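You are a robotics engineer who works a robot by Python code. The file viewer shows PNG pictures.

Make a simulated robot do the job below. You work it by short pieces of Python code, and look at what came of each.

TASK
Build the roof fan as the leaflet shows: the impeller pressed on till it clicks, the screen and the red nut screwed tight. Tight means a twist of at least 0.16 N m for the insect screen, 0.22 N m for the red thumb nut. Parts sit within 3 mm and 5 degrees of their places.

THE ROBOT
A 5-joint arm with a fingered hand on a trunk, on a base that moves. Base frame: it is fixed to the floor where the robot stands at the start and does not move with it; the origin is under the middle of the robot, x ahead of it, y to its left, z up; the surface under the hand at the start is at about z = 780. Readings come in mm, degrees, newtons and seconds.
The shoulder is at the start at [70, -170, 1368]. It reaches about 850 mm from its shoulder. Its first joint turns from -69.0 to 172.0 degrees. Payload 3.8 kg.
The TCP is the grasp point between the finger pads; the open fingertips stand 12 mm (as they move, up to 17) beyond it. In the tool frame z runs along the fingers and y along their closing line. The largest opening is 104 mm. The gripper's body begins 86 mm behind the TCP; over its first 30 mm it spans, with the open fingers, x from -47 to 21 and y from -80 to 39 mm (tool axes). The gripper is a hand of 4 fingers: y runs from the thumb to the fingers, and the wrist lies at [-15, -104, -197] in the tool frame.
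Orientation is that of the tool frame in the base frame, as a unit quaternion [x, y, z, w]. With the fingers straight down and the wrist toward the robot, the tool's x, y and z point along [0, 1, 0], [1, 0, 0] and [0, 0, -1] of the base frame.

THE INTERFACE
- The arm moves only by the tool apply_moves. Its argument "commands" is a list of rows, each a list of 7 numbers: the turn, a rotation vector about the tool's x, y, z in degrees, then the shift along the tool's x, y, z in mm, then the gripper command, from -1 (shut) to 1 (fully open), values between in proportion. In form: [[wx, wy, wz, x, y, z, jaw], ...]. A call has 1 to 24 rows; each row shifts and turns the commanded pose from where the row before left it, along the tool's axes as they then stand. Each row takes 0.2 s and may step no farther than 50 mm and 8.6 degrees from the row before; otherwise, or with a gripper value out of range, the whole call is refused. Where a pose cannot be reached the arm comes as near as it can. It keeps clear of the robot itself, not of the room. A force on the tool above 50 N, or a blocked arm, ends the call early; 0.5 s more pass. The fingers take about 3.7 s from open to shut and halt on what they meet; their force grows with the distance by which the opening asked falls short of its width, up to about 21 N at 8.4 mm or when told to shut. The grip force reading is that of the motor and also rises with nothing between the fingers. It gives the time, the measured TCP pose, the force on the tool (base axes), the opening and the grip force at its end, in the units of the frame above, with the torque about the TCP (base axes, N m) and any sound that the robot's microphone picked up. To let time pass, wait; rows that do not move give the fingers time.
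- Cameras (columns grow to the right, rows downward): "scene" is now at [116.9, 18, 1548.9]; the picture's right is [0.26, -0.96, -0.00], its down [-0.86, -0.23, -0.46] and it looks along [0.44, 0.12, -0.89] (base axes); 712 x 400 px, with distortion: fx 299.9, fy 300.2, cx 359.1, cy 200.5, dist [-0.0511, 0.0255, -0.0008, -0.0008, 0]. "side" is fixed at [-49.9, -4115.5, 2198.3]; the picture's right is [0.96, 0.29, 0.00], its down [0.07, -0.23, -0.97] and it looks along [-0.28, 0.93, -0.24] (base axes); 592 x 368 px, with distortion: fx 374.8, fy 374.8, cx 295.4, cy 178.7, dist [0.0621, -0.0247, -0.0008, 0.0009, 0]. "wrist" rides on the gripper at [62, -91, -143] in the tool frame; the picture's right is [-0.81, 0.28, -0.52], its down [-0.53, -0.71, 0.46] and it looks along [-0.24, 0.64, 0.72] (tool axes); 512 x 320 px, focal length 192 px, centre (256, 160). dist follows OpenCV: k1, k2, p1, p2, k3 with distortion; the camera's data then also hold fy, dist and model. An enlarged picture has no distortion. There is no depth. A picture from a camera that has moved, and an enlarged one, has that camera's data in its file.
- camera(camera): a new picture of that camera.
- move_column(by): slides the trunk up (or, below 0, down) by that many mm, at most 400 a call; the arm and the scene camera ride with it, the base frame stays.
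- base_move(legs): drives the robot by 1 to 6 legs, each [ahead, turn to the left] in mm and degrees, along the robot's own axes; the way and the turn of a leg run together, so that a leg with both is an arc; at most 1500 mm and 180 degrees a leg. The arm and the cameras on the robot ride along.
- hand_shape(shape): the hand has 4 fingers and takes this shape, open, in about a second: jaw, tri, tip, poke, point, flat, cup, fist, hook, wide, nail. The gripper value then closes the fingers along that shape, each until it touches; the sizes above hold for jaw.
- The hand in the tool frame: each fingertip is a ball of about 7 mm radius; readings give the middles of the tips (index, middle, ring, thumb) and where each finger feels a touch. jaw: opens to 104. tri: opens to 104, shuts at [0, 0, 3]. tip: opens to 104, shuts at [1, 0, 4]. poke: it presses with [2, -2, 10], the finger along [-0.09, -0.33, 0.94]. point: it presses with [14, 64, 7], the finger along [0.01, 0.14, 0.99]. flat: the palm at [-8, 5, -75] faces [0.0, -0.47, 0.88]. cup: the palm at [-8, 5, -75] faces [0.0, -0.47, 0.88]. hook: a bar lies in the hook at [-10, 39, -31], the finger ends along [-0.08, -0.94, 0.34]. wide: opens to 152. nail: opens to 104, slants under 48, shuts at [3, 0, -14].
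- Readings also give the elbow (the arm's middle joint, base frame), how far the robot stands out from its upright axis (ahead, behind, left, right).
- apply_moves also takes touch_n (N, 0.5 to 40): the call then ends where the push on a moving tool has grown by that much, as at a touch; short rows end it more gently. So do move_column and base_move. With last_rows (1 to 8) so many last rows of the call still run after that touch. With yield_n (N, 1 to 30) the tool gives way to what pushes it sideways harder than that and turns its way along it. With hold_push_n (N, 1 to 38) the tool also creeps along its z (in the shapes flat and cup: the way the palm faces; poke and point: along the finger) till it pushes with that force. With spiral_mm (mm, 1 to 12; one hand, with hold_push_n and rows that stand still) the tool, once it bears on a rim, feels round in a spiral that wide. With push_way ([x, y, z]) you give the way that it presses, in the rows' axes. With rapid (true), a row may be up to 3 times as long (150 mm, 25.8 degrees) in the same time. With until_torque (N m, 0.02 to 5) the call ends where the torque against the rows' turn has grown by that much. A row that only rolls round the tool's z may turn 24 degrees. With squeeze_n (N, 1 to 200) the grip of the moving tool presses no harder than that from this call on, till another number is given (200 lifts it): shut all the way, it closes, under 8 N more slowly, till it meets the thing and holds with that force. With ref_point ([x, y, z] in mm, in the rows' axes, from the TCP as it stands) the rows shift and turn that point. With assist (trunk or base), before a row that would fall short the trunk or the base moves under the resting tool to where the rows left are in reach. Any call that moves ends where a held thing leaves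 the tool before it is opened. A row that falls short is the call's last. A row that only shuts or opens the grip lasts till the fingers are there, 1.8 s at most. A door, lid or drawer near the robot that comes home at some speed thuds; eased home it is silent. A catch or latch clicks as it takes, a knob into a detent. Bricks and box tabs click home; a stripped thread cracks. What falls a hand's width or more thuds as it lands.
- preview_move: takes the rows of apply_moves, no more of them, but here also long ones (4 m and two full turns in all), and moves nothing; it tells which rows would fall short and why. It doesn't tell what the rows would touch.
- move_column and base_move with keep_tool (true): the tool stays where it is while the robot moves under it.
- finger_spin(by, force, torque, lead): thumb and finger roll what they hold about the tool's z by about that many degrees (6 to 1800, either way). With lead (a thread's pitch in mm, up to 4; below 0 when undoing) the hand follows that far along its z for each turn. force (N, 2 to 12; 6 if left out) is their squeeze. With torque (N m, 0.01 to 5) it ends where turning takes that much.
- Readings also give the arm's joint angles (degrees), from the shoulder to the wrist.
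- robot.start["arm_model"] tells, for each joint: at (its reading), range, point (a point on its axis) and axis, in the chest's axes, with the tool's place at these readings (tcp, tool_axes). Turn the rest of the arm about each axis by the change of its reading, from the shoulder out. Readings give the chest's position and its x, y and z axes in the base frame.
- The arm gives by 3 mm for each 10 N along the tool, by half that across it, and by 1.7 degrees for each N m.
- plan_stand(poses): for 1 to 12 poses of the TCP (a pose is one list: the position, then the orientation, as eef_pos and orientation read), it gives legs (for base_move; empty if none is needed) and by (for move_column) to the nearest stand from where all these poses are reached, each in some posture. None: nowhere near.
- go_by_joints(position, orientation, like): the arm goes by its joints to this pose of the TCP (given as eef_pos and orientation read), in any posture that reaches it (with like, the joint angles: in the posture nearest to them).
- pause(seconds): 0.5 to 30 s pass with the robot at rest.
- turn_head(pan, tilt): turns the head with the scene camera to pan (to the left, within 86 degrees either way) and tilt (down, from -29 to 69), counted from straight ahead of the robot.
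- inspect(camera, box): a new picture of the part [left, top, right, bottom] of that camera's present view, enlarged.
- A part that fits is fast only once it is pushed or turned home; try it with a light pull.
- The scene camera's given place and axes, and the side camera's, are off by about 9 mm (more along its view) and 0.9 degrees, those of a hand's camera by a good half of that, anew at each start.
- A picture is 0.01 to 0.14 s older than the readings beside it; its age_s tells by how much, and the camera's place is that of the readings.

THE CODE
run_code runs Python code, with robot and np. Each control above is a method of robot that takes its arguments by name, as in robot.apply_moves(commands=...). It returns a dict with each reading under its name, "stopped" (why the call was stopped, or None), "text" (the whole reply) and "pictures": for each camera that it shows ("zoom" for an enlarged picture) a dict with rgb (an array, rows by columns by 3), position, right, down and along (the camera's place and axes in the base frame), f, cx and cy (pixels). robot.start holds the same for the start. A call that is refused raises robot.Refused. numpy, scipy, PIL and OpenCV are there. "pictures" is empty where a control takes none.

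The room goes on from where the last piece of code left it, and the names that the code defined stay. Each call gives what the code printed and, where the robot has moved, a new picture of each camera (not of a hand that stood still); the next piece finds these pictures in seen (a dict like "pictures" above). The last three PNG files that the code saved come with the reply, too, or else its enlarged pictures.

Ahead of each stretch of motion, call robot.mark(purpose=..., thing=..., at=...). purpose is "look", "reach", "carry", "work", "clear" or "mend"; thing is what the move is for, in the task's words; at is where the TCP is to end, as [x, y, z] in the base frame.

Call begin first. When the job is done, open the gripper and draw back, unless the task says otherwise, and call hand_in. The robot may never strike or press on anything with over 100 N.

Request:
begin()

```text
The code runs in /workdir/runs/start0.
clock: 0.0
eef_pos: [378.3, -158.4, 1013.9]
orientation: [0.709, 0.705, -0.002, 0.003]
contact_force: [1.2, 0.5, 0.4]
moment: [0.0, -0.02, -0.01]
finger_gap: 103.7
gripper_force: 0.1
shape: jaw
fingertips: [[5.3, 57.7, 2.9], [-11.2, 58.6, 4.2], [-27.2, 59.0, 0.0], [0.2, -58.8, 2.3]]
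joint angles: [-7.2, 0.7, 0.0, 143.3, 0.0, -99.1, 0.5]
elbow: [56.5, -177.1, 1023.8]
trunk travel left (down, up): [-820.0, 120.0]
robot x, y, heading: [1.9, 1.4, 0.3]
stands out: [456.0, 272.0, 309.0, 309.0]
chest position: [-1.0, -0.3, 1368.0]
chest axes: [[1.0, 0.0, 0.0], [0.0, 1.0, 0.0001], [0.0, -0.0001, 1.0]]
head pan, tilt: [15.3, 62.7]
at 0 s; pictures: scene, wrist, side
```

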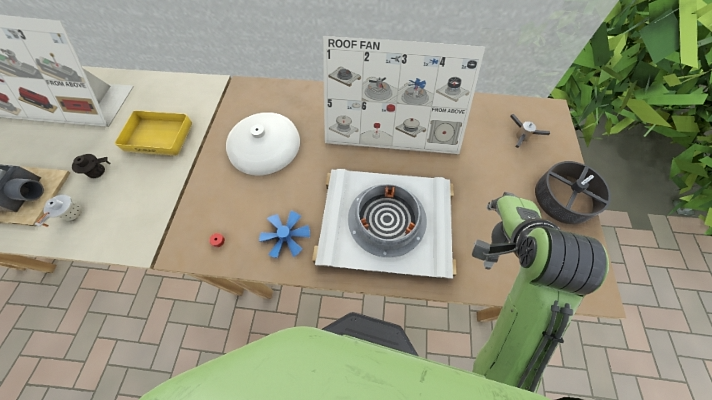

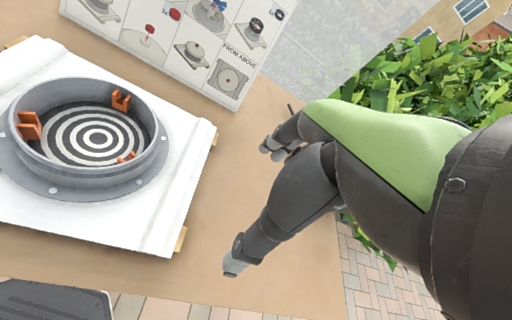

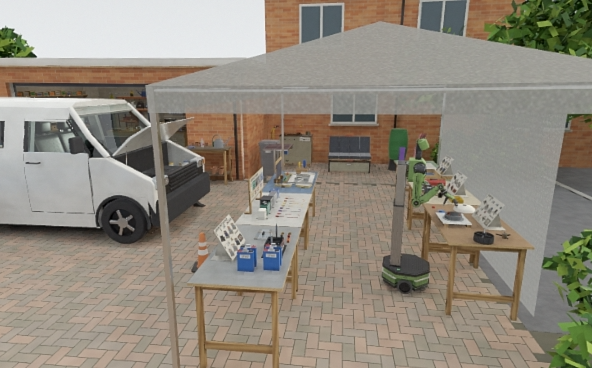

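```python
print(robot.start.keys())
print(robot.start['arm_model'])
print({k:v for k,v in robot.start['pictures']['scene'].items() if k!='rgb'})
r=robot.inspect(camera='scene',box=[315,30,490,160])
print(r['text'])
print({k:(v if k!='rgb' else v.shape) for k,v in r['pictures']['zoom'].items()})
```

```text
dict_keys(['stopped', 'text', 'clock', 'eef_pos', 'orientation', 'contact_force', 'moment', 'finger_gap', 'gripper_force', 'shape', 'fingertips', 'joint angles', 'elbow', 'trunk travel left (down, up)', 'robot x, y, heading', 'stands out', 'chest position', 'chest axes', 'head pan, tilt', 'pictures', 'arm_model'])
{'at': [-7.16, 0.7, 0.0, 143.27, 0.0, -99.1, 0.47], 'range': [[-66.0, 170.0], [-23.0, 147.0], [0.0, 0.0], [2.0, 144.0], [0.0, 0.0], [-115.0, 115.0], [-172.0, 172.0]], 'point': [[70.0, -100.2, 0.1], [70.0, -169.4, 0.1], [57.3, -170.7, -101.0], [57.1, -173.6, -340.5], [141.3, -172.9, -295.7], [275.0, -171.0, -156.8], [308.1, -171.5, -200.7]], 'axis': [[0.0, -1.0, 0.0001], [-0.9922, 0.0, 0.1246], [0.0, 0.0, 0.0], [0.0015, -0.9999, 0.0122], [0.0, 0.0, 0.0], [0.0015, -0.9999, 0.0122], [0.6019, -0.0088, -0.7985]], 'slides': [False, False, False, False, False, False, False], 'tcp': [379.5, -158.0, -354.1], 'tool_axes': [[0.005, 1.0, -0.0073], [1.0, -0.005, 0.0001], [0.0001, -0.0073, -1.0]]}
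{'position': array([ 116.9,   18. , 1548.9]), 'right': array([ 2.632e-01, -9.647e-01, -1.000e-04]), 'down': array([-0.8577, -0.2339, -0.4579]), 'along': array([ 0.4418,  0.1206, -0.889 ]), 'f': 299.9, 'cx': 359.1, 'cy': 200.5, 'fy': 300.2, 'dist': array([-0.0511,  0.0255, -0.0008, -0.0008,  0.    ]), 'model': 'radial', 'age_s': 0.026}
2.99 times; it has an f, cx and cy of its own
{'position': array([ 116.9,   18. , 1548.9]), 'right': array([ 2.632e-01, -9.647e-01, -1.000e-04]), 'down': array([-0.8577, -0.2339, -0.4579]), 'along': array([ 0.4418,  0.1206, -0.889 ]), 'f': 895.9, 'cx': 222.8, 'cy': 518.7, 'age_s': 0.026, 'rgb': (398, 712, 3)}
at 0 s; pictures: 002_zoom.png
```

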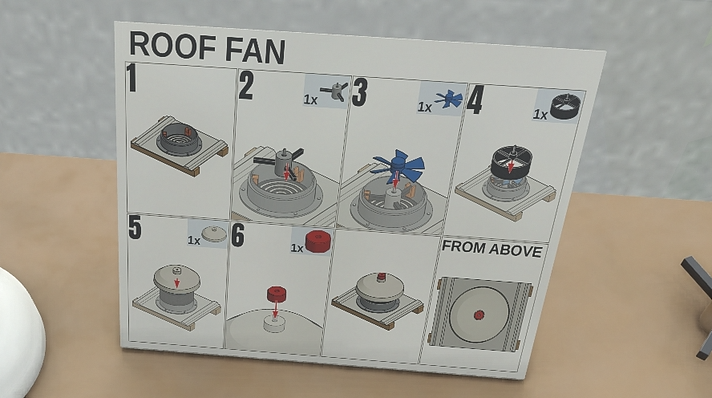

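```python
from PIL import Image
def zoom(cam,box,name=None,scale=1):
    r=robot.inspect(camera=cam,box=box)
    p=r['pictures']['zoom']
    if name:
        im=Image.fromarray(p['rgb'])
        if scale!=1: im=im.resize((int(im.width*scale),int(im.height*scale)),Image.LANCZOS)
        im.save(name)
    return p
a=zoom('scene',[355,50,435,105],'a.png',1.6)
b=zoom('scene',[405,53,485,108],'b.png',1.6)
c=zoom('scene',[325,95,430,148],'c.png',1.6)
```

```text
at 0 s; pictures: a.png, b.png, c.png
```

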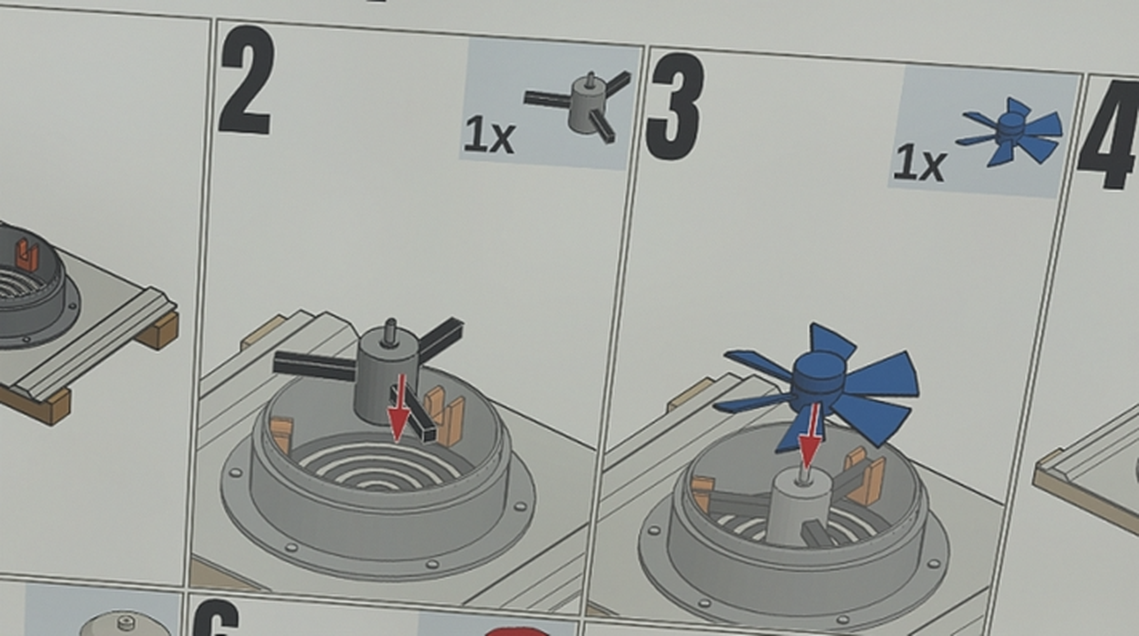

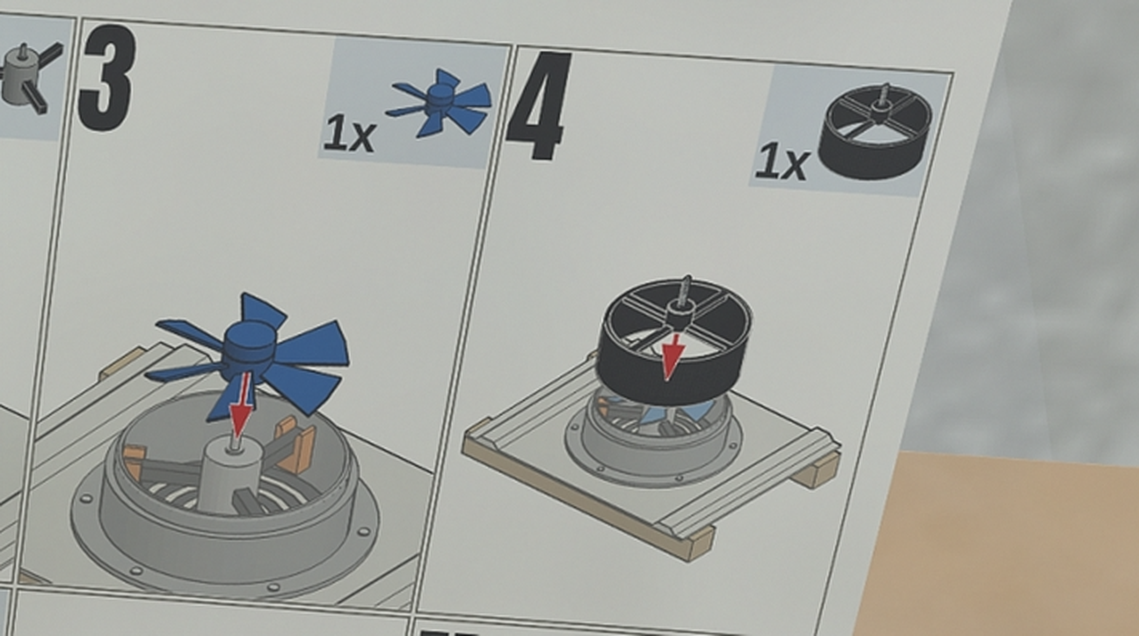

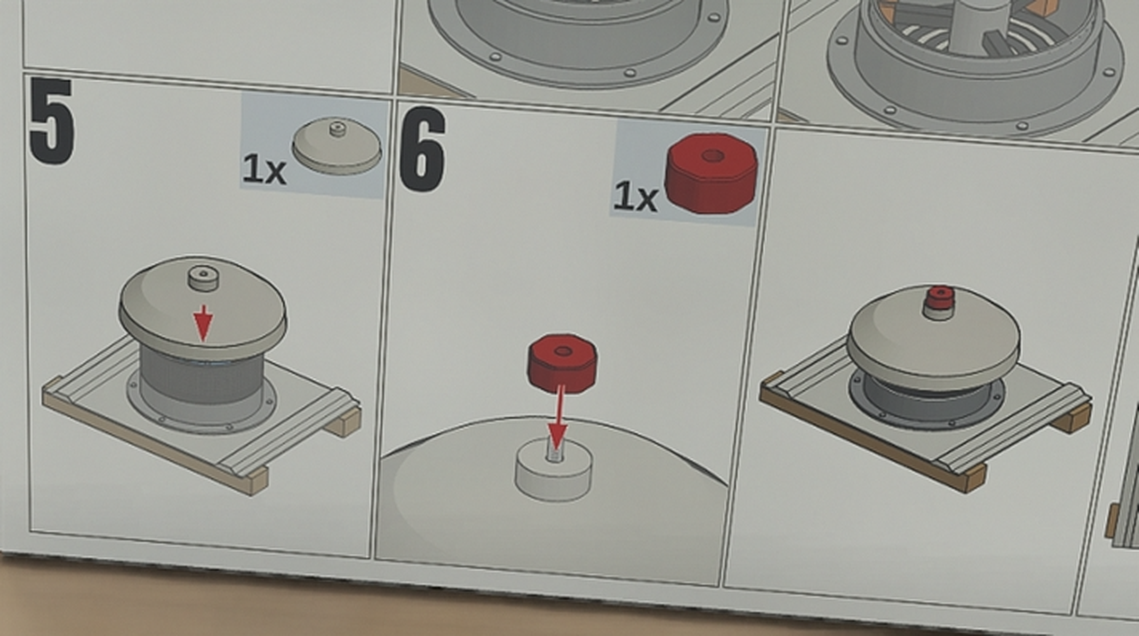

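```python
zb=zoom('scene',[335,175,440,265],'a.png',1.6)
zm=zoom('scene',[490,105,570,155],'b.png',1.6)
zs=zoom('scene',[525,155,620,230],'c.png',1.6)
```

```text
at 0 s; pictures: a.png, b.png, c.png
```

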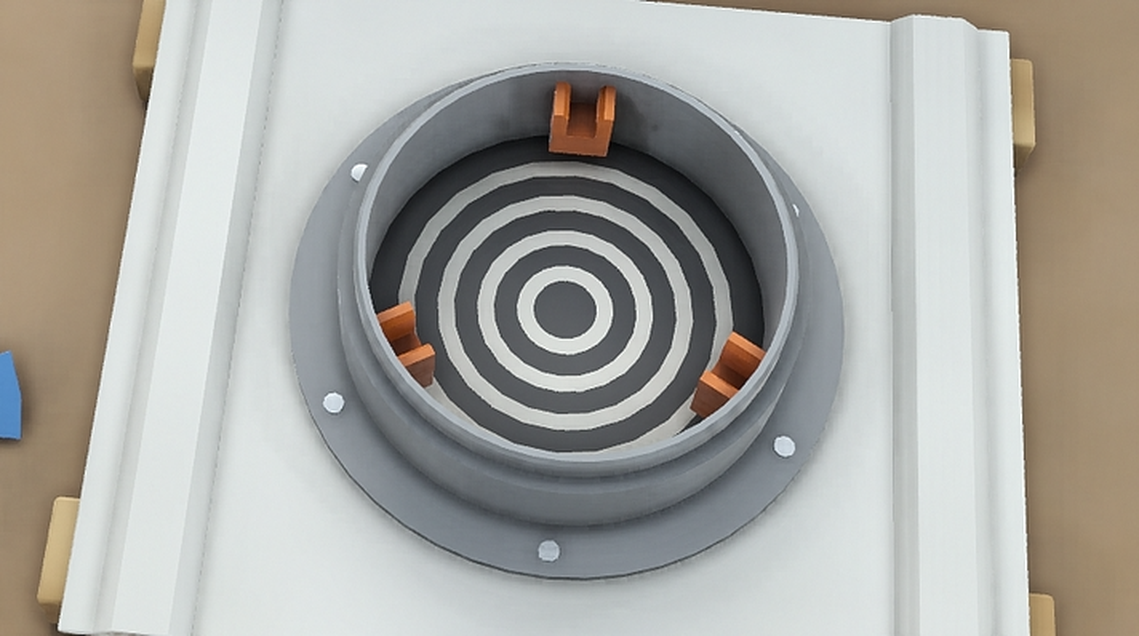

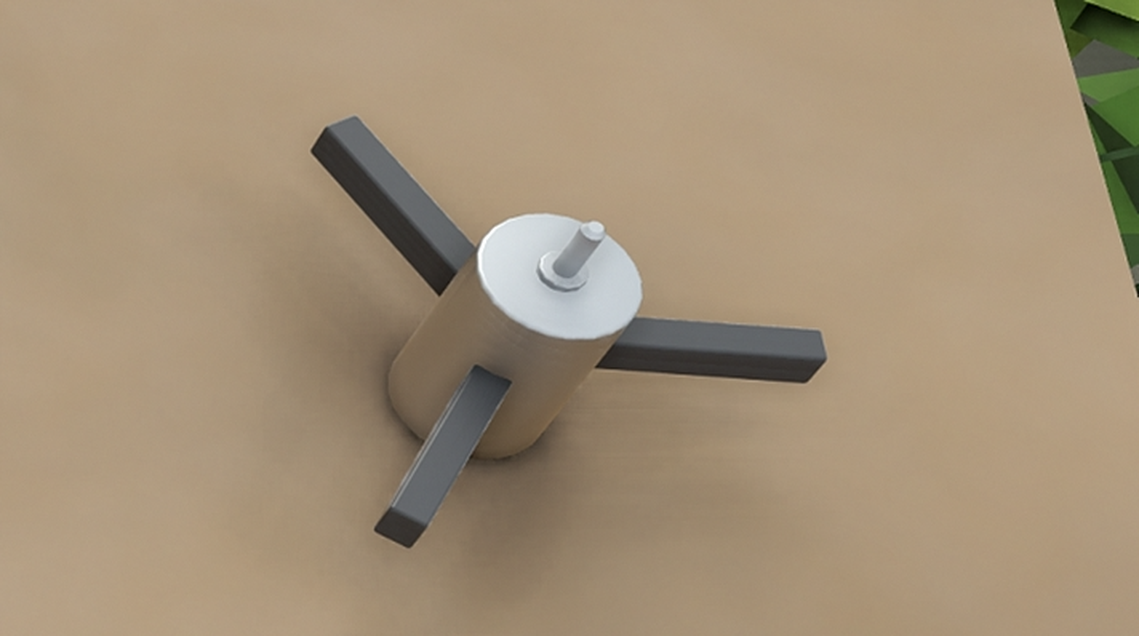

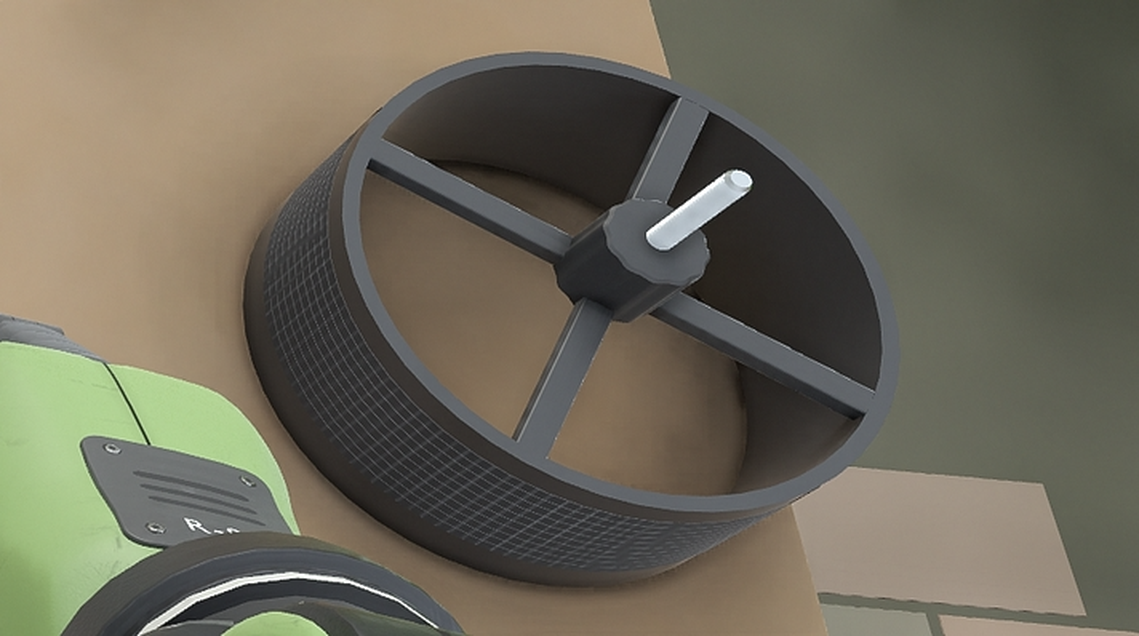

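```python
zi=zoom('scene',[245,205,325,263],'a.png',1.6)
zn=zoom('scene',[190,220,250,260],'b.png',1.6)
zh=zoom('scene',[215,105,310,182],'c.png',1.6)
```

```text
at 0 s; pictures: a.png, b.png, c.png
```

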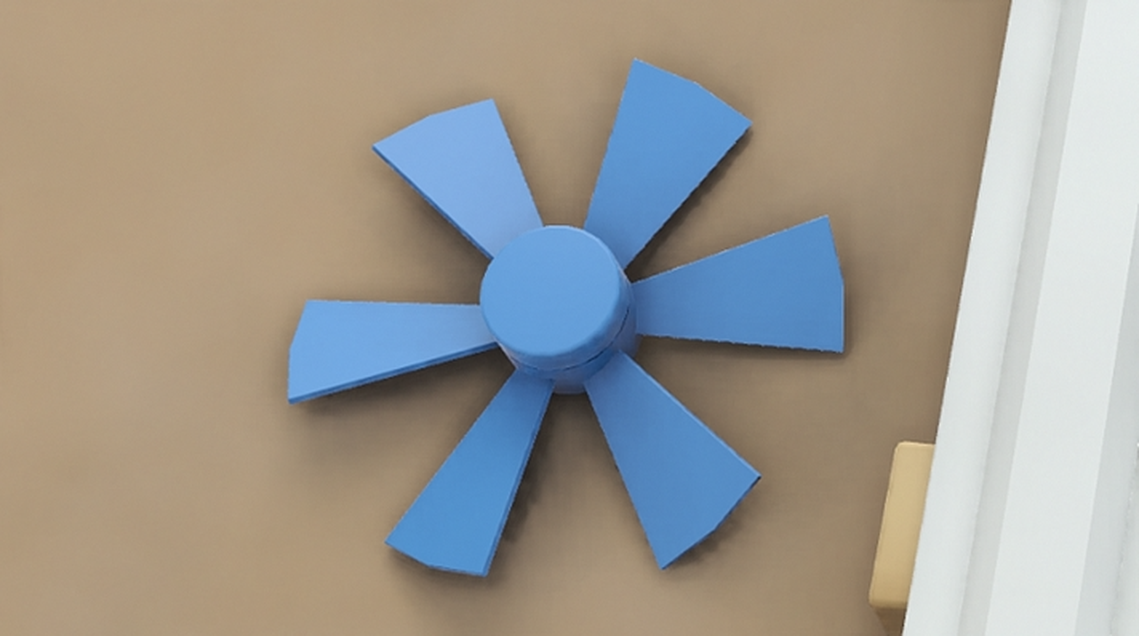

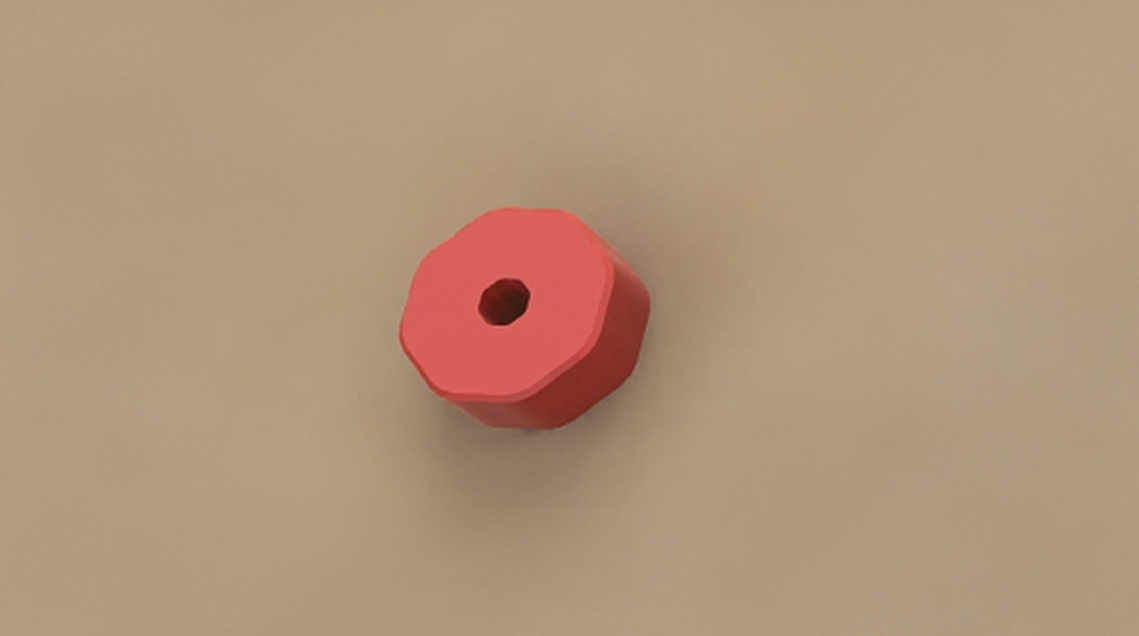

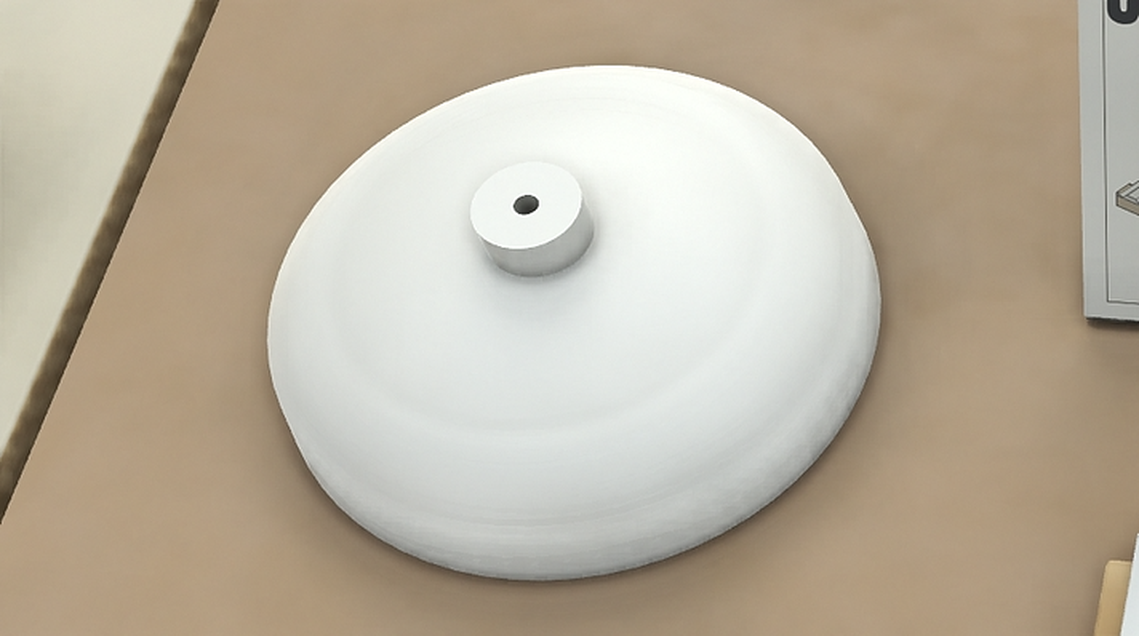

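```python
import cv2, pickle
from scipy.spatial.transform import Rotation as Rot
from scipy.optimize import least_squares
np.set_printoptions(precision=2,suppress=True,linewidth=150)
def ray(p,u,v):
    if 'dist' in p and p.get('dist') is not None:
        K=np.array([[p['f'],0,p['cx']],[0,p.get('fy',p['f']),p['cy']],[0,0,1]])
        x,y=cv2.undistortPoints(np.array([[[u,v]]],float),K,np.array(p['dist'],float))[0,0]
    else:
        x,y=(u-p['cx'])/p['f'],(v-p['cy'])/p['f']
    d=x*np.array(p['right'])+y*np.array(p['down'])+np.array(p['along'])
    return np.array(p['position'],float),d/np.linalg.norm(d)
def onz(p,u,v,z,s=1):
    o,d=ray(p,u/s,v/s); return o+d*(z-o[2])/d[2]
def proj(p,X):
    d=np.array(X,float)-p['position']
    return np.array([p['cx']+p['f']*(d@p['right'])/(d@p['along']),p['cy']+p['f']*(d@p['down'])/(d@p['along'])]).T
s=1.6
print('motor base',onz(zm,470,390,780,s), 'top',[onz(zm,560,275,z,s) for z in (820,830,840)])
print('base grill',[onz(zb,565,310,z,s) for z in (790,800,810)])
print('rim',[onz(zb,577,262,z,s) for z in (840,850,860)])
print('screen',[onz(zs,620,282,z,s) for z in (830,840,850)], onz(zs,500,370,780,s))
print('imp',[onz(zi,552,290,z,s) for z in (800,810,820)])
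print('nut',[onz(zn,504,302,z,s) for z in (795,800)])
print('hood',[onz(zh,526,204,z,s) for z in (830,840,850)],onz(zh,573,330,790,s))
print(robot.start['text'])
w0=robot.start['pictures']['wrist']; print({k:v for k,v in w0.items() if k!='rgb'})
wb=zoom('wrist',[0,65,190,205],'a.png',2)
sd=zoom('side',[400,170,540,260],'b.png',1.6)
```

```text
motor base [ 873.37 -335.35  780.  ] top [array([ 878.31, -338.36,  820.  ]), array([ 867.86, -333.47,  830.  ]), array([ 857.41, -328.58,  840.  ])]
base grill [array([458.84,  31.17, 790.  ]), array([454.34,  31.  , 800.  ]), array([449.83,  30.82, 810.  ])]
rim [array([456.42,  30.31, 840.  ]), array([451.63,  30.14, 850.  ]), array([446.84,  29.97, 860.  ])]
screen [array([ 673.71, -470.74,  830.  ]), array([ 665.97, -463.94,  840.  ]), array([ 658.22, -457.14,  850.  ])] [ 664.07 -461.85  780.  ]
imp [array([345.36, 290.96, 800.  ]), array([342.31, 287.32, 810.  ]), array([339.26, 283.67, 820.  ])]
nut [array([278.36, 460.01, 795.  ]), array([277.29, 457.08, 800.  ])]
hood [array([629.62, 485.7 , 830.  ]), array([622.49, 479.19, 840.  ]), array([615.36, 472.69, 850.  ])] [605.22 468.27 790.  ]
clock: 0.0
eef_pos: [378.3, -158.4, 1013.9]
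orientation: [0.709, 0.705, -0.002, 0.003]
contact_force: [1.2, 0.5, 0.4]
moment: [0.0, -0.02, -0.01]
finger_gap: 103.7
gripper_force: 0.1
shape: jaw
fingertips: [[5.3, 57.7, 2.9], [-11.2, 58.6, 4.2], [-27.2, 59.0, 0.0], [0.2, -58.8, 2.3]]
joint angles: [-7.2, 0.7, 0.0, 143.3, 0.0, -99.1, 0.5]
elbow: [56.5, -177.1, 1023.8]
trunk travel left (down, up): [-820.0, 120.0]
robot x, y, heading: [1.9, 1.4, 0.3]
stands out: [456.0, 272.0, 309.0, 309.0]
chest position: [-1.0, -0.3, 1368.0]
chest axes: [[1.0, 0.0, 0.0], [0.0, 1.0, 0.0001], [0.0, -0.0001, 1.0]]
head pan, tilt: [15.3, 62.7]
{'position': array([ 288.4,  -94.1, 1156.1]), 'right': array([ 0.27, -0.81,  0.52]), 'down': array([-0.72, -0.53, -0.45]), 'along': array([ 0.64, -0.25, -0.72]), 'f': 192.5, 'cx': 256.0, 'cy': 160.0, 'age_s': 0.032}
at 0 s; pictures: a.png, b.png
```

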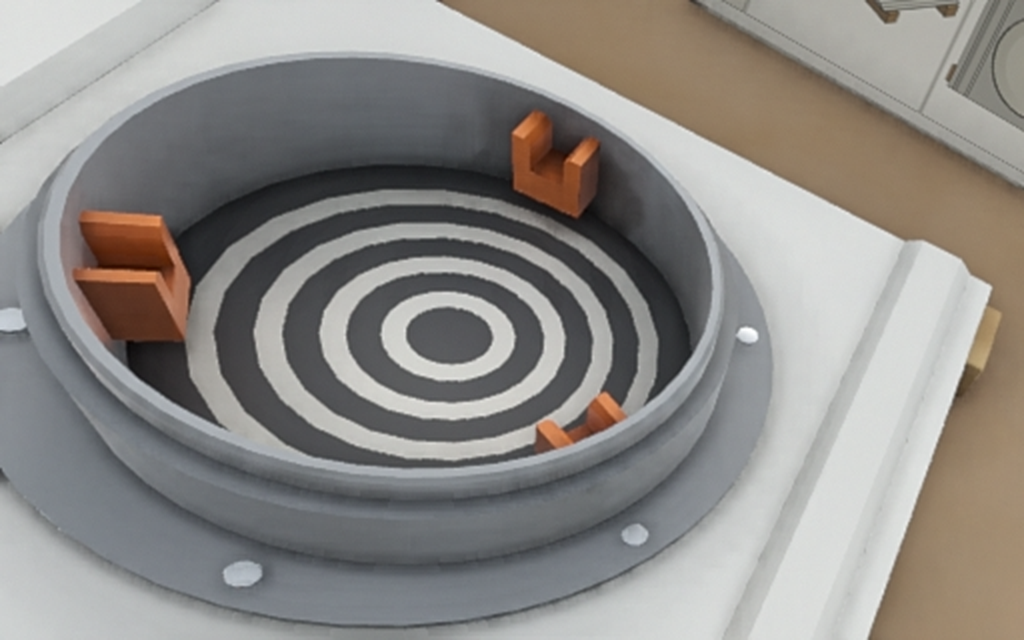

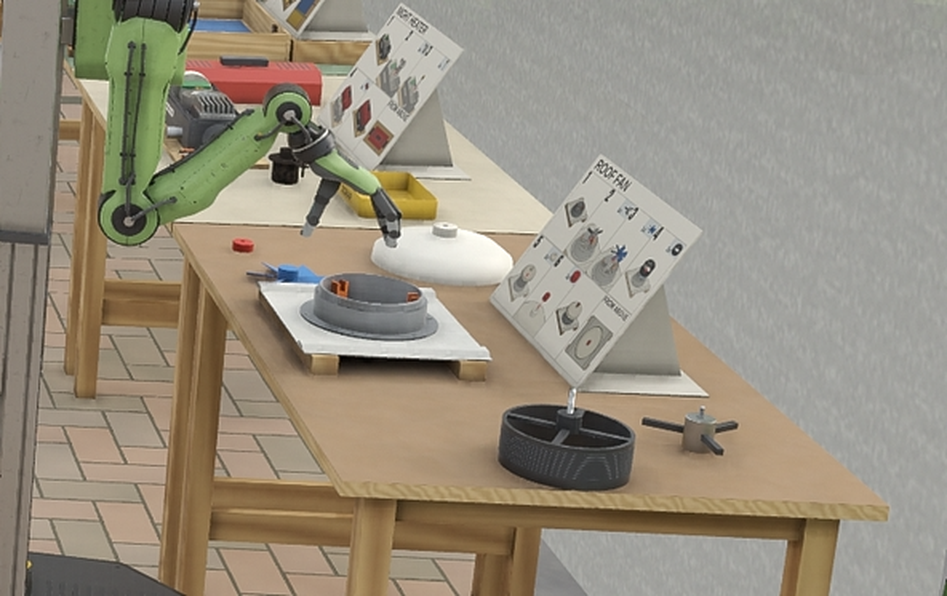

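```python
sc0=robot.start['pictures']['scene']
def projd(p,X):
    d=np.array(X,float)-p['position']
    x=(d@p['right'])/(d@p['along']); y=(d@p['down'])/(d@p['along'])
    if p.get('dist') is not None:
        k1,k2,p1,p2,k3=p['dist']; r2=x*x+y*y; f=1+k1*r2+k2*r2*r2
        x,y=x*f+2*p1*x*y+p2*(r2+2*x*x), y*f+p1*(r2+2*y*y)+2*p2*x*y
    return np.stack([p['cx']+p['f']*x,p['cy']+p.get('fy',p['f'])*y],-1)
def topview(p,z,xr,yr,res,grid=100,name=None):
    xs=np.arange(xr[1],xr[0],-res); ys=np.arange(yr[1],yr[0],-res)
    X,Y=np.meshgrid(xs,ys,indexing='ij')
    uv=projd(p,np.stack([X,Y,np.full_like(X,z)],-1)).astype(np.float32)
    im=cv2.remap(p['rgb'],uv[...,0],uv[...,1],cv2.INTER_CUBIC)
    if grid:
        for x in np.arange(np.ceil(xr[0]/grid)*grid,xr[1],grid):
            r=int(round((xr[1]-x)/res)); cv2.line(im,(0,r),(im.shape[1],r),(255,255,0),1); cv2.putText(im,str(int(x)),(2,r-2),0,0.4,(255,0,0),1)
        for y in np.arange(np.ceil(yr[0]/grid)*grid,yr[1],grid):
            c=int(round((yr[1]-y)/res)); cv2.line(im,(c,0),(c,im.shape[0]),(255,255,0),1); cv2.putText(im,str(int(y)),(c+2,12),0,0.4,(255,0,0),1)
    if name: Image.fromarray(im).save(name)
    return im
topview(sc0,780,(0.,1100.),(-800.,800.),1.4,100,'a.png')
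for uv in [(153,268),(625,317),(566,99),(230,76)]: print(onz(sc0,*uv,780))
AM=robot.start['arm_model']
JI=[0,1,3,5,6]
def fk(q):  # q 5 joints -> tcp, R in chest frame; elbow, wrist
    p=np.array(AM['tcp'],float); R=np.array(AM['tool_axes'],float).T
    pts=[np.array(AM['point'][3],float),np.array(AM['point'][5],float)]
    for k in range(4,-1,-1):
        j=JI[k]; a=np.array(AM['axis'][j]); a=a/np.linalg.norm(a); c=np.array(AM['point'][j])
        Q=Rot.from_rotvec(a*np.radians(q[k]-AM['at'][j])).as_matrix()
        p=c+Q@(p-c); R=Q@R
        if j<3: pts[0]=c+Q@(pts[0]-c)
        if j<5: pts[1]=c+Q@(pts[1]-c)
    return p,R,pts
LO=np.array([AM['range'][j][0] for j in JI]);HI=np.array([AM['range'][j][1] for j in JI])
def ikdown(p,q0=(20,0,100,-80,0)):
    def f(q):
        P,R,_=fk(q); return np.r_[P-p,300*(R[:,2]-[0,0,-1])]
    r=least_squares(f,np.clip(q0,LO+.1,HI-.1),bounds=(LO,HI))
    P,R,pts=fk(r.x)
    return r.x,np.linalg.norm(r.fun),np.degrees(np.arctan2(R[1,1],R[0,1])),pts
for dz in (-350,-450,-550,-620):
  for x in (350,450,550,650):
    print(dz,x,' | '.join(('%4d:%5.0f'%(y,a[2]) if a[1]<1 else '%4d:   --'%y) for y in (-500,-400,-300,-200,-158,-100,-50,0,50,100) for a in [ikdown(np.array([x,y,dz]))]))
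```

```text
[163.6  592.33 780.  ]
[ 359.99 -594.    780.  ]
[1088.78 -486.84  780.  ]
[875.81 724.27 780.  ]
-350 350 -500:   -- | -400:   -- | -300:  -45 | -200:   -- | -158:   -- | -100:   -- |  -50:   -- |    0:   -- |   50:   -- |  100:   --
-350 450 -500:   -- | -400:  -69 | -300:  -38 | -200:  -11 | -158:   -1 | -100:   14 |  -50:   27 |    0:   -- |   50:   -- |  100:   --
-350 550 -500:  -69 | -400:  -52 | -300:  -31 | -200:  -10 | -158:   -1 | -100:   11 |  -50:   22 |    0:   32 |   50:   -- |  100:   --
-350 650 -500:  -50 | -400:  -39 | -300:  -24 | -200:   -8 | -158:   -1 | -100:    9 |  -50:   17 |    0:   25 |   50:   33 |  100:   39
-450 350 -500:   -- | -400:  -67 | -300:  -30 | -200:   -9 | -158:   -1 | -100:   11 |  -50:   21 |    0:   -- |   50:   -- |  100:   --
-450 450 -500:  -84 | -400:  -55 | -300:  -30 | -200:   -9 | -158:   -1 | -100:   11 |  -50:   21 |    0:   32 |   50:   -- |  100:   --
-450 550 -500:  -61 | -400:  -45 | -300:  -26 | -200:   -8 | -158:   -1 | -100:   10 |  -50:   19 |    0:   28 |   50:   37 |  100:   --
-450 650 -500:  -45 | -400:  -35 | -300:  -22 | -200:   -7 | -158:   -1 | -100:    8 |  -50:   16 |    0:   23 |   50:   29 |  100:   35
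-550 350 -500:  -80 | -400:  -40 | -300:  -21 | -200:   -6 | -158:   -0 | -100:    8 |  -50:   15 |    0:   -- |   50:   -- |  100:   --
-550 450 -500:  -63 | -400:  -41 | -300:  -23 | -200:   -7 | -158:   -1 | -100:    9 |  -50:   17 |    0:   25 |   50:   -- |  100:   --
-550 550 -500:  -51 | -400:  -37 | -300:  -22 | -200:   -7 | -158:   -1 | -100:    8 |  -50:   16 |    0:   23 |   50:   31 |  100:   38
-550 650 -500:   -- | -400:   -- | -300:  -19 | -200:   -6 | -158:   -0 | -100:    7 |  -50:   14 |    0:   20 |   50:   25 |  100:   --
-620 350 -500:  -54 | -400:  -33 | -300:  -18 | -200:   -5 | -158:   -0 | -100:    7 |  -50:   13 |    0:   20 |   50:   -- |  100:   --
-620 450 -500:  -52 | -400:  -35 | -300:  -20 | -200:   -6 | -158:   -0 | -100:    7 |  -50:   14 |    0:   22 |   50:   29 |  100:   --
-620 550 -500:   -- | -400:  -33 | -300:  -19 | -200:   -6 | -158:   -0 | -100:    7 |  -50:   14 |    0:   21 |   50:   27 |  100:   34
-620 650 -500:   -- | -400:   -- | -300:   -- | -200:   -- | -158:   -- | -100:   -- |  -50:   -- |    0:   -- |   50:   -- |  100:   --
at 0 s; pictures: a.png
```

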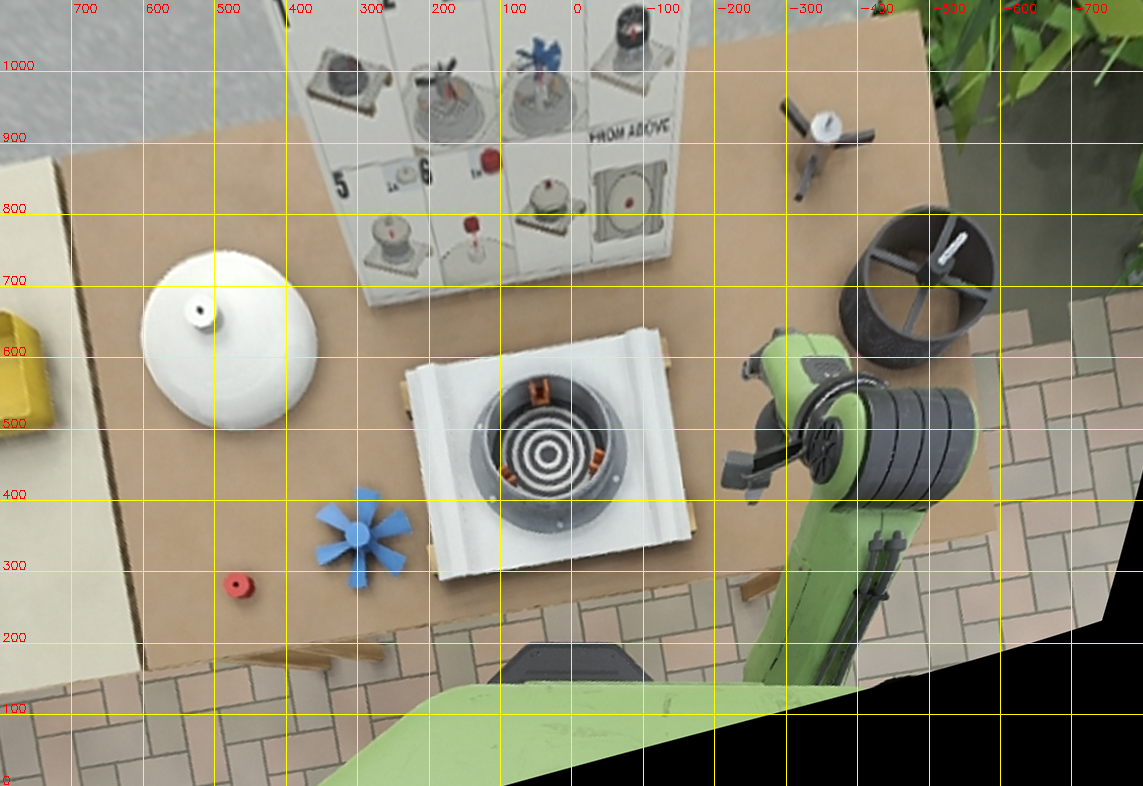

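```python
sd2=zoom('side',[370,130,550,330],'a.png',2)
sd3=zoom('side',[375,235,475,300],'b.png',2)
sd4=zoom('side',[380,130,480,225],'c.png',2)
print({k:v for k,v in sd2.items() if k!='rgb'})
print({k:v for k,v in wb.items() if k!='rgb'})
np.set_printoptions(precision=4); print(wb['right'],wb['down'],wb['along']); np.set_printoptions(precision=2)
def qyaw(yaw):
    c,s_=np.cos(np.radians(yaw)),np.sin(np.radians(yaw))
    return np.array([[-s_,c,0],[c,s_,0],[0,0,-1.]])
def quat(yaw): return list(Rot.from_matrix(qyaw(yaw)).as_quat())
for yaw in (-40,-20,0,20,40):
    try: print(yaw,robot.plan_stand(poses=[[873,-335,830]+quat(yaw)])['text'])
    except Exception as e: print(e)
```

```text
{'position': array([  -49.9, -4115.5,  2198.3]), 'right': array([0.96, 0.29, 0.  ]), 'down': array([ 0.07, -0.23, -0.97]), 'along': array([-0.28,  0.93, -0.24]), 'f': 705.7, 'cx': 28.1, 'cy': 91.2, 'age_s': 0.086}
{'position': array([ 288.4,  -94.1, 1156.1]), 'right': array([ 0.27, -0.81,  0.52]), 'down': array([-0.72, -0.53, -0.45]), 'along': array([ 0.64, -0.25, -0.72]), 'f': 440.1, 'cx': 585.1, 'cy': 217.1, 'age_s': 0.032}
[ 0.2706 -0.8083  0.5229] [-0.7169 -0.5316 -0.451 ] [ 0.6425 -0.2528 -0.7234]
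-40 legs: [[0.0, -18.4], [237.2, 0.0], [0.0, 33.4]]
by: -200.0
-20 legs: [[0.0, -33.7], [270.4, 0.0], [0.0, 48.7]]
by: -100.0
0 legs: [[0.0, 18.4], [237.2, 0.0], [0.0, -3.4]]
by: -200.0
20 legs: [[0.0, -71.6], [237.2, 0.0], [0.0, 101.6]]
by: -300.0
40 legs: [[0.0, 18.4], [237.2, 0.0], [0.0, 11.6]]
by: -200.0
at 0 s; pictures: scene, wrist, side, a.png, b.png, c.png
```

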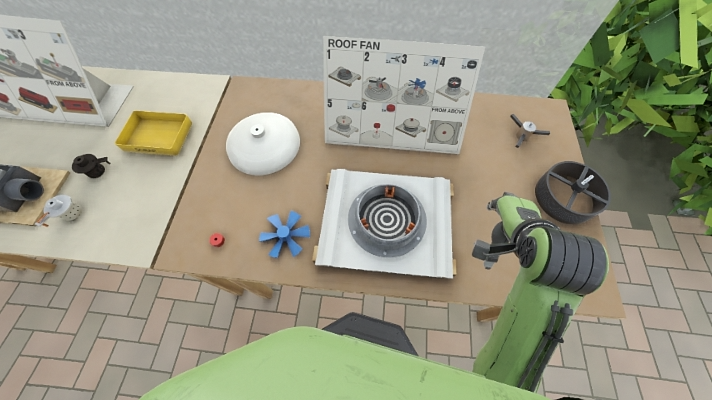

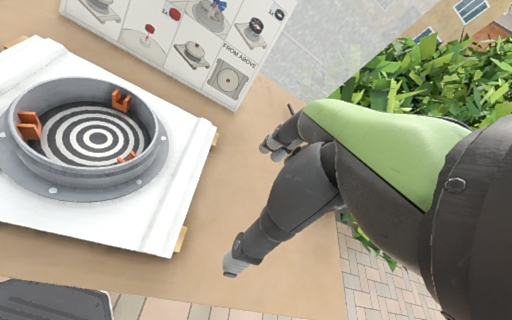

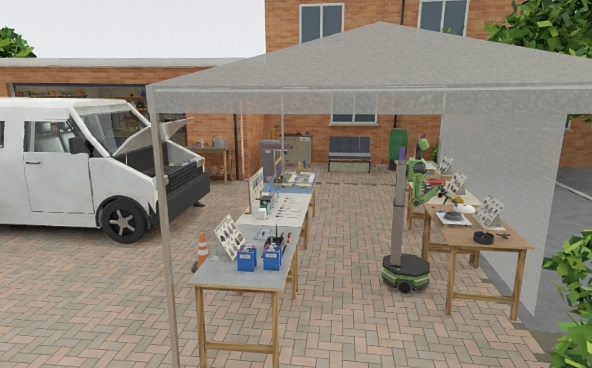

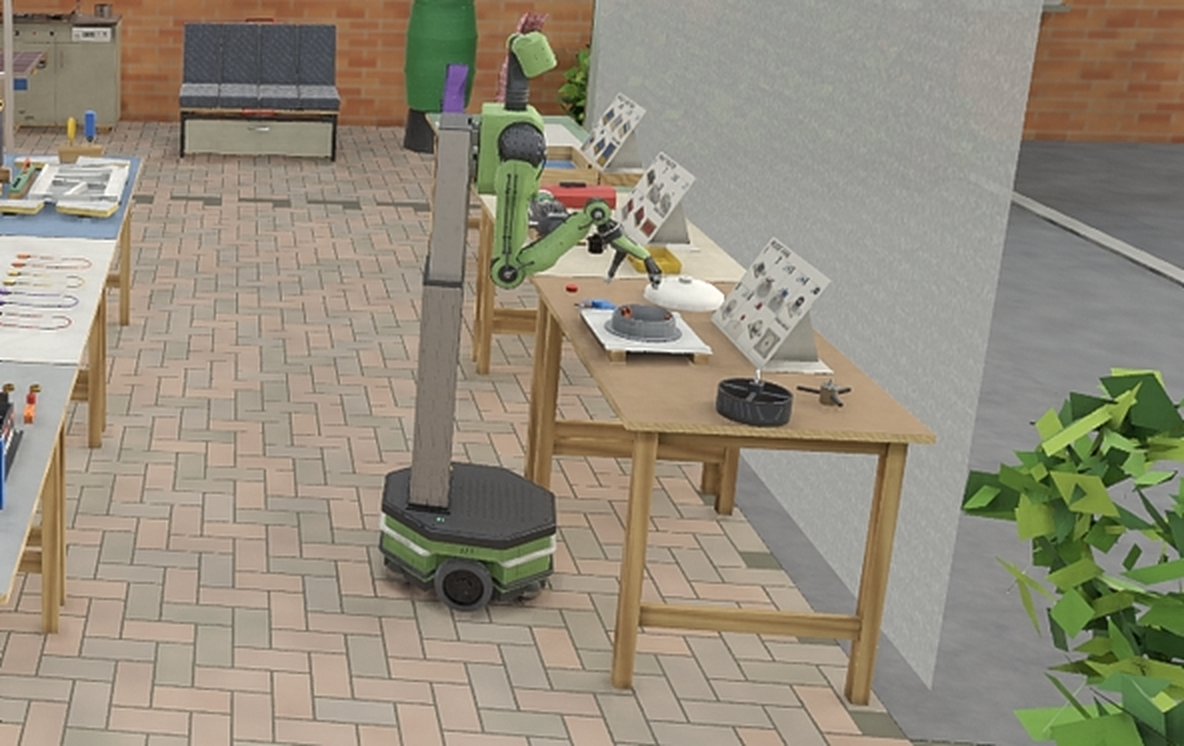

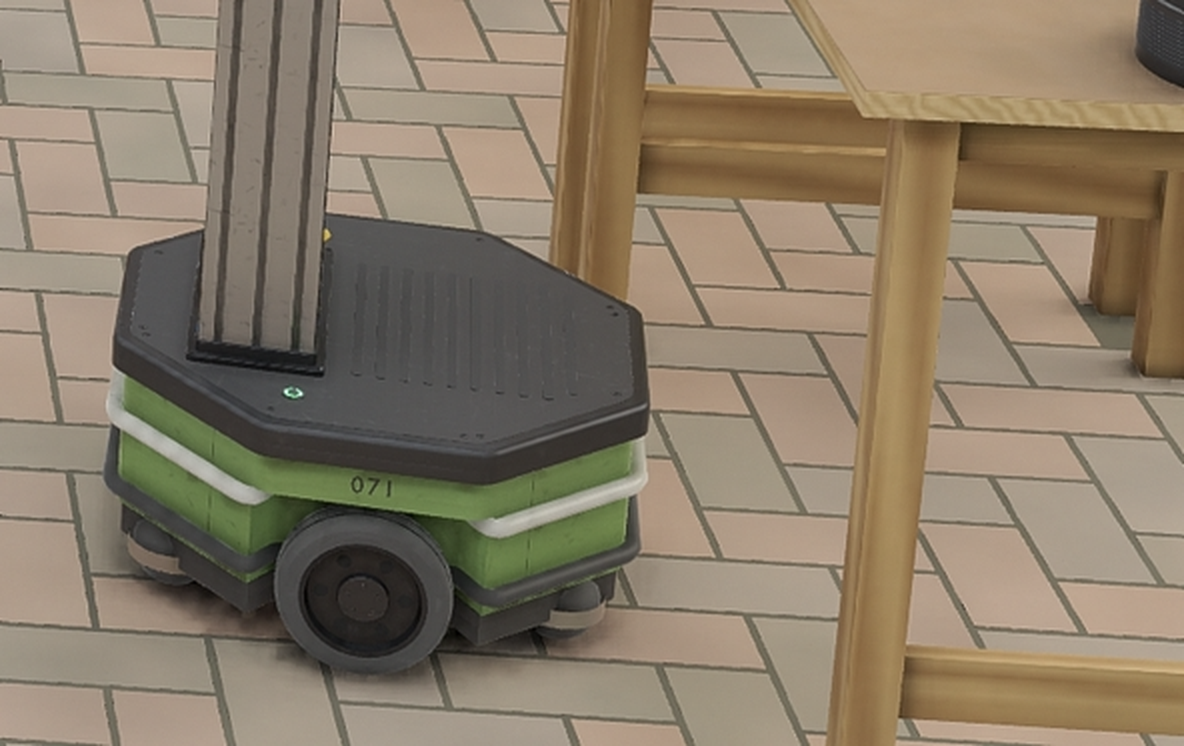

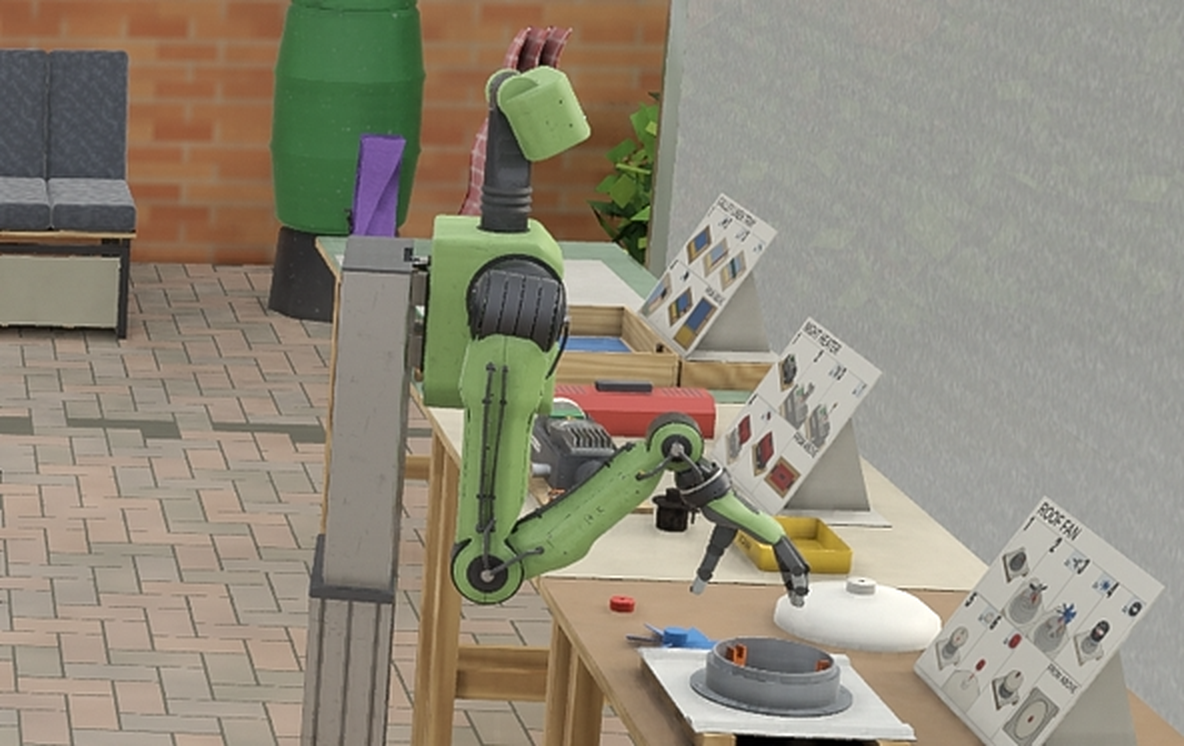

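```python
def tri(obs):
    A=np.zeros((3,3));b=np.zeros(3);rs=[]
    for p,u,v,s in obs:
        o,d=ray(p,(u+.5)/s-.5,(v+.5)/s-.5);M=np.eye(3)-np.outer(d,d);A+=M;b+=M@o;rs.append((o,M))
    X=np.linalg.solve(A,b);return X,[round(float(np.linalg.norm(M@(X-o))),1) for o,M in rs]
def motorpts(x):
    cx,cy,yaw,L,w,z0,z1,H,Hs,R=x
    def a(k,side,z):
        t=np.radians(yaw+120*k);return [cx+L*np.cos(t)-side*w/2*np.sin(t),cy+L*np.sin(t)+side*w/2*np.cos(t),780+z]
    return np.array([[cx,cy,780+H],[cx,cy,780+Hs],a(0,1,z1),a(0,-1,z1),a(0,1,z0),a(-1,1,z1),a(-1,-1,z1),a(-1,-1,z0),a(1,-1,z1),a(1,1,z1),a(1,-1,z0),a(1,1,z0)])
ob=np.array([(560,276),(593,230),(329,125),(357,117),(311,151),(821,331),(826,358),(806,382),(391,507),(426,524),(375,531),(409,547)])/1.6
def f(x):
    r=(proj(zm,motorpts(x))-ob).ravel()
    e=[np.linalg.norm(onz(zm,u,v,780,1.6)[:2]-x[:2])-x[9] for u,v in [(389,385),(490,459),(405,423),(525,450)]]
    e+=[np.linalg.norm(onz(zm,u,v,780+x[7],1.6)[:2]-x[:2])-x[9] for u,v in [(477,263),(642,290),(542,214),(578,339)]]
    return np.r_[r,np.array(e)*2.5]
r=least_squares(f,[873,-335,39,75,10,25,35,50,70,18]);print(r.x,np.abs(r.fun).max())
print('centre',tri([(zb,565,310,1.6),(wb,448,335,2)]))
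print('bolts',tri([(zb,549,551,1.6),(wb,242,574,2)]),tri([(zb,784,447,1.6),(wb,635,535,2)]),tri([(zb,333,402,1.6),(wb,8,320,2)]))
print('slot front corners',tri([(zb,549,151,1.6),(wb,514,188,2)]),tri([(zb,606,156,1.6),(wb,578,217,2)]))
z1=zoom('scene',[345,180,430,240],'a.png',2)
z2=zoom('wrist',[100,80,145,120],'b.png',2)
z3=zoom('wrist',[5,100,60,150],'c.png',2)
```

```text
[ 870.48 -334.76   39.36   75.09    8.73   19.84   29.37   47.16   63.64   20.21] 1.9833204015518504
centre (array([422.26,  29.97, 866.7 ]), [1.9, 1.9])
bolts (array([339.22,  16.22, 866.23]), [1.7, 1.7]) (array([384.17, -50.91, 891.66]), [0.1, 0.1]) (array([372.12, 100.46, 858.17]), [0.5, 0.5])
slot front corners (array([478.29,  50.25, 870.86]), [3.9, 3.9]) (array([480.34,  29.96, 873.05]), [4.1, 4.1])
at 0 s; pictures: a.png, b.png, c.png
```

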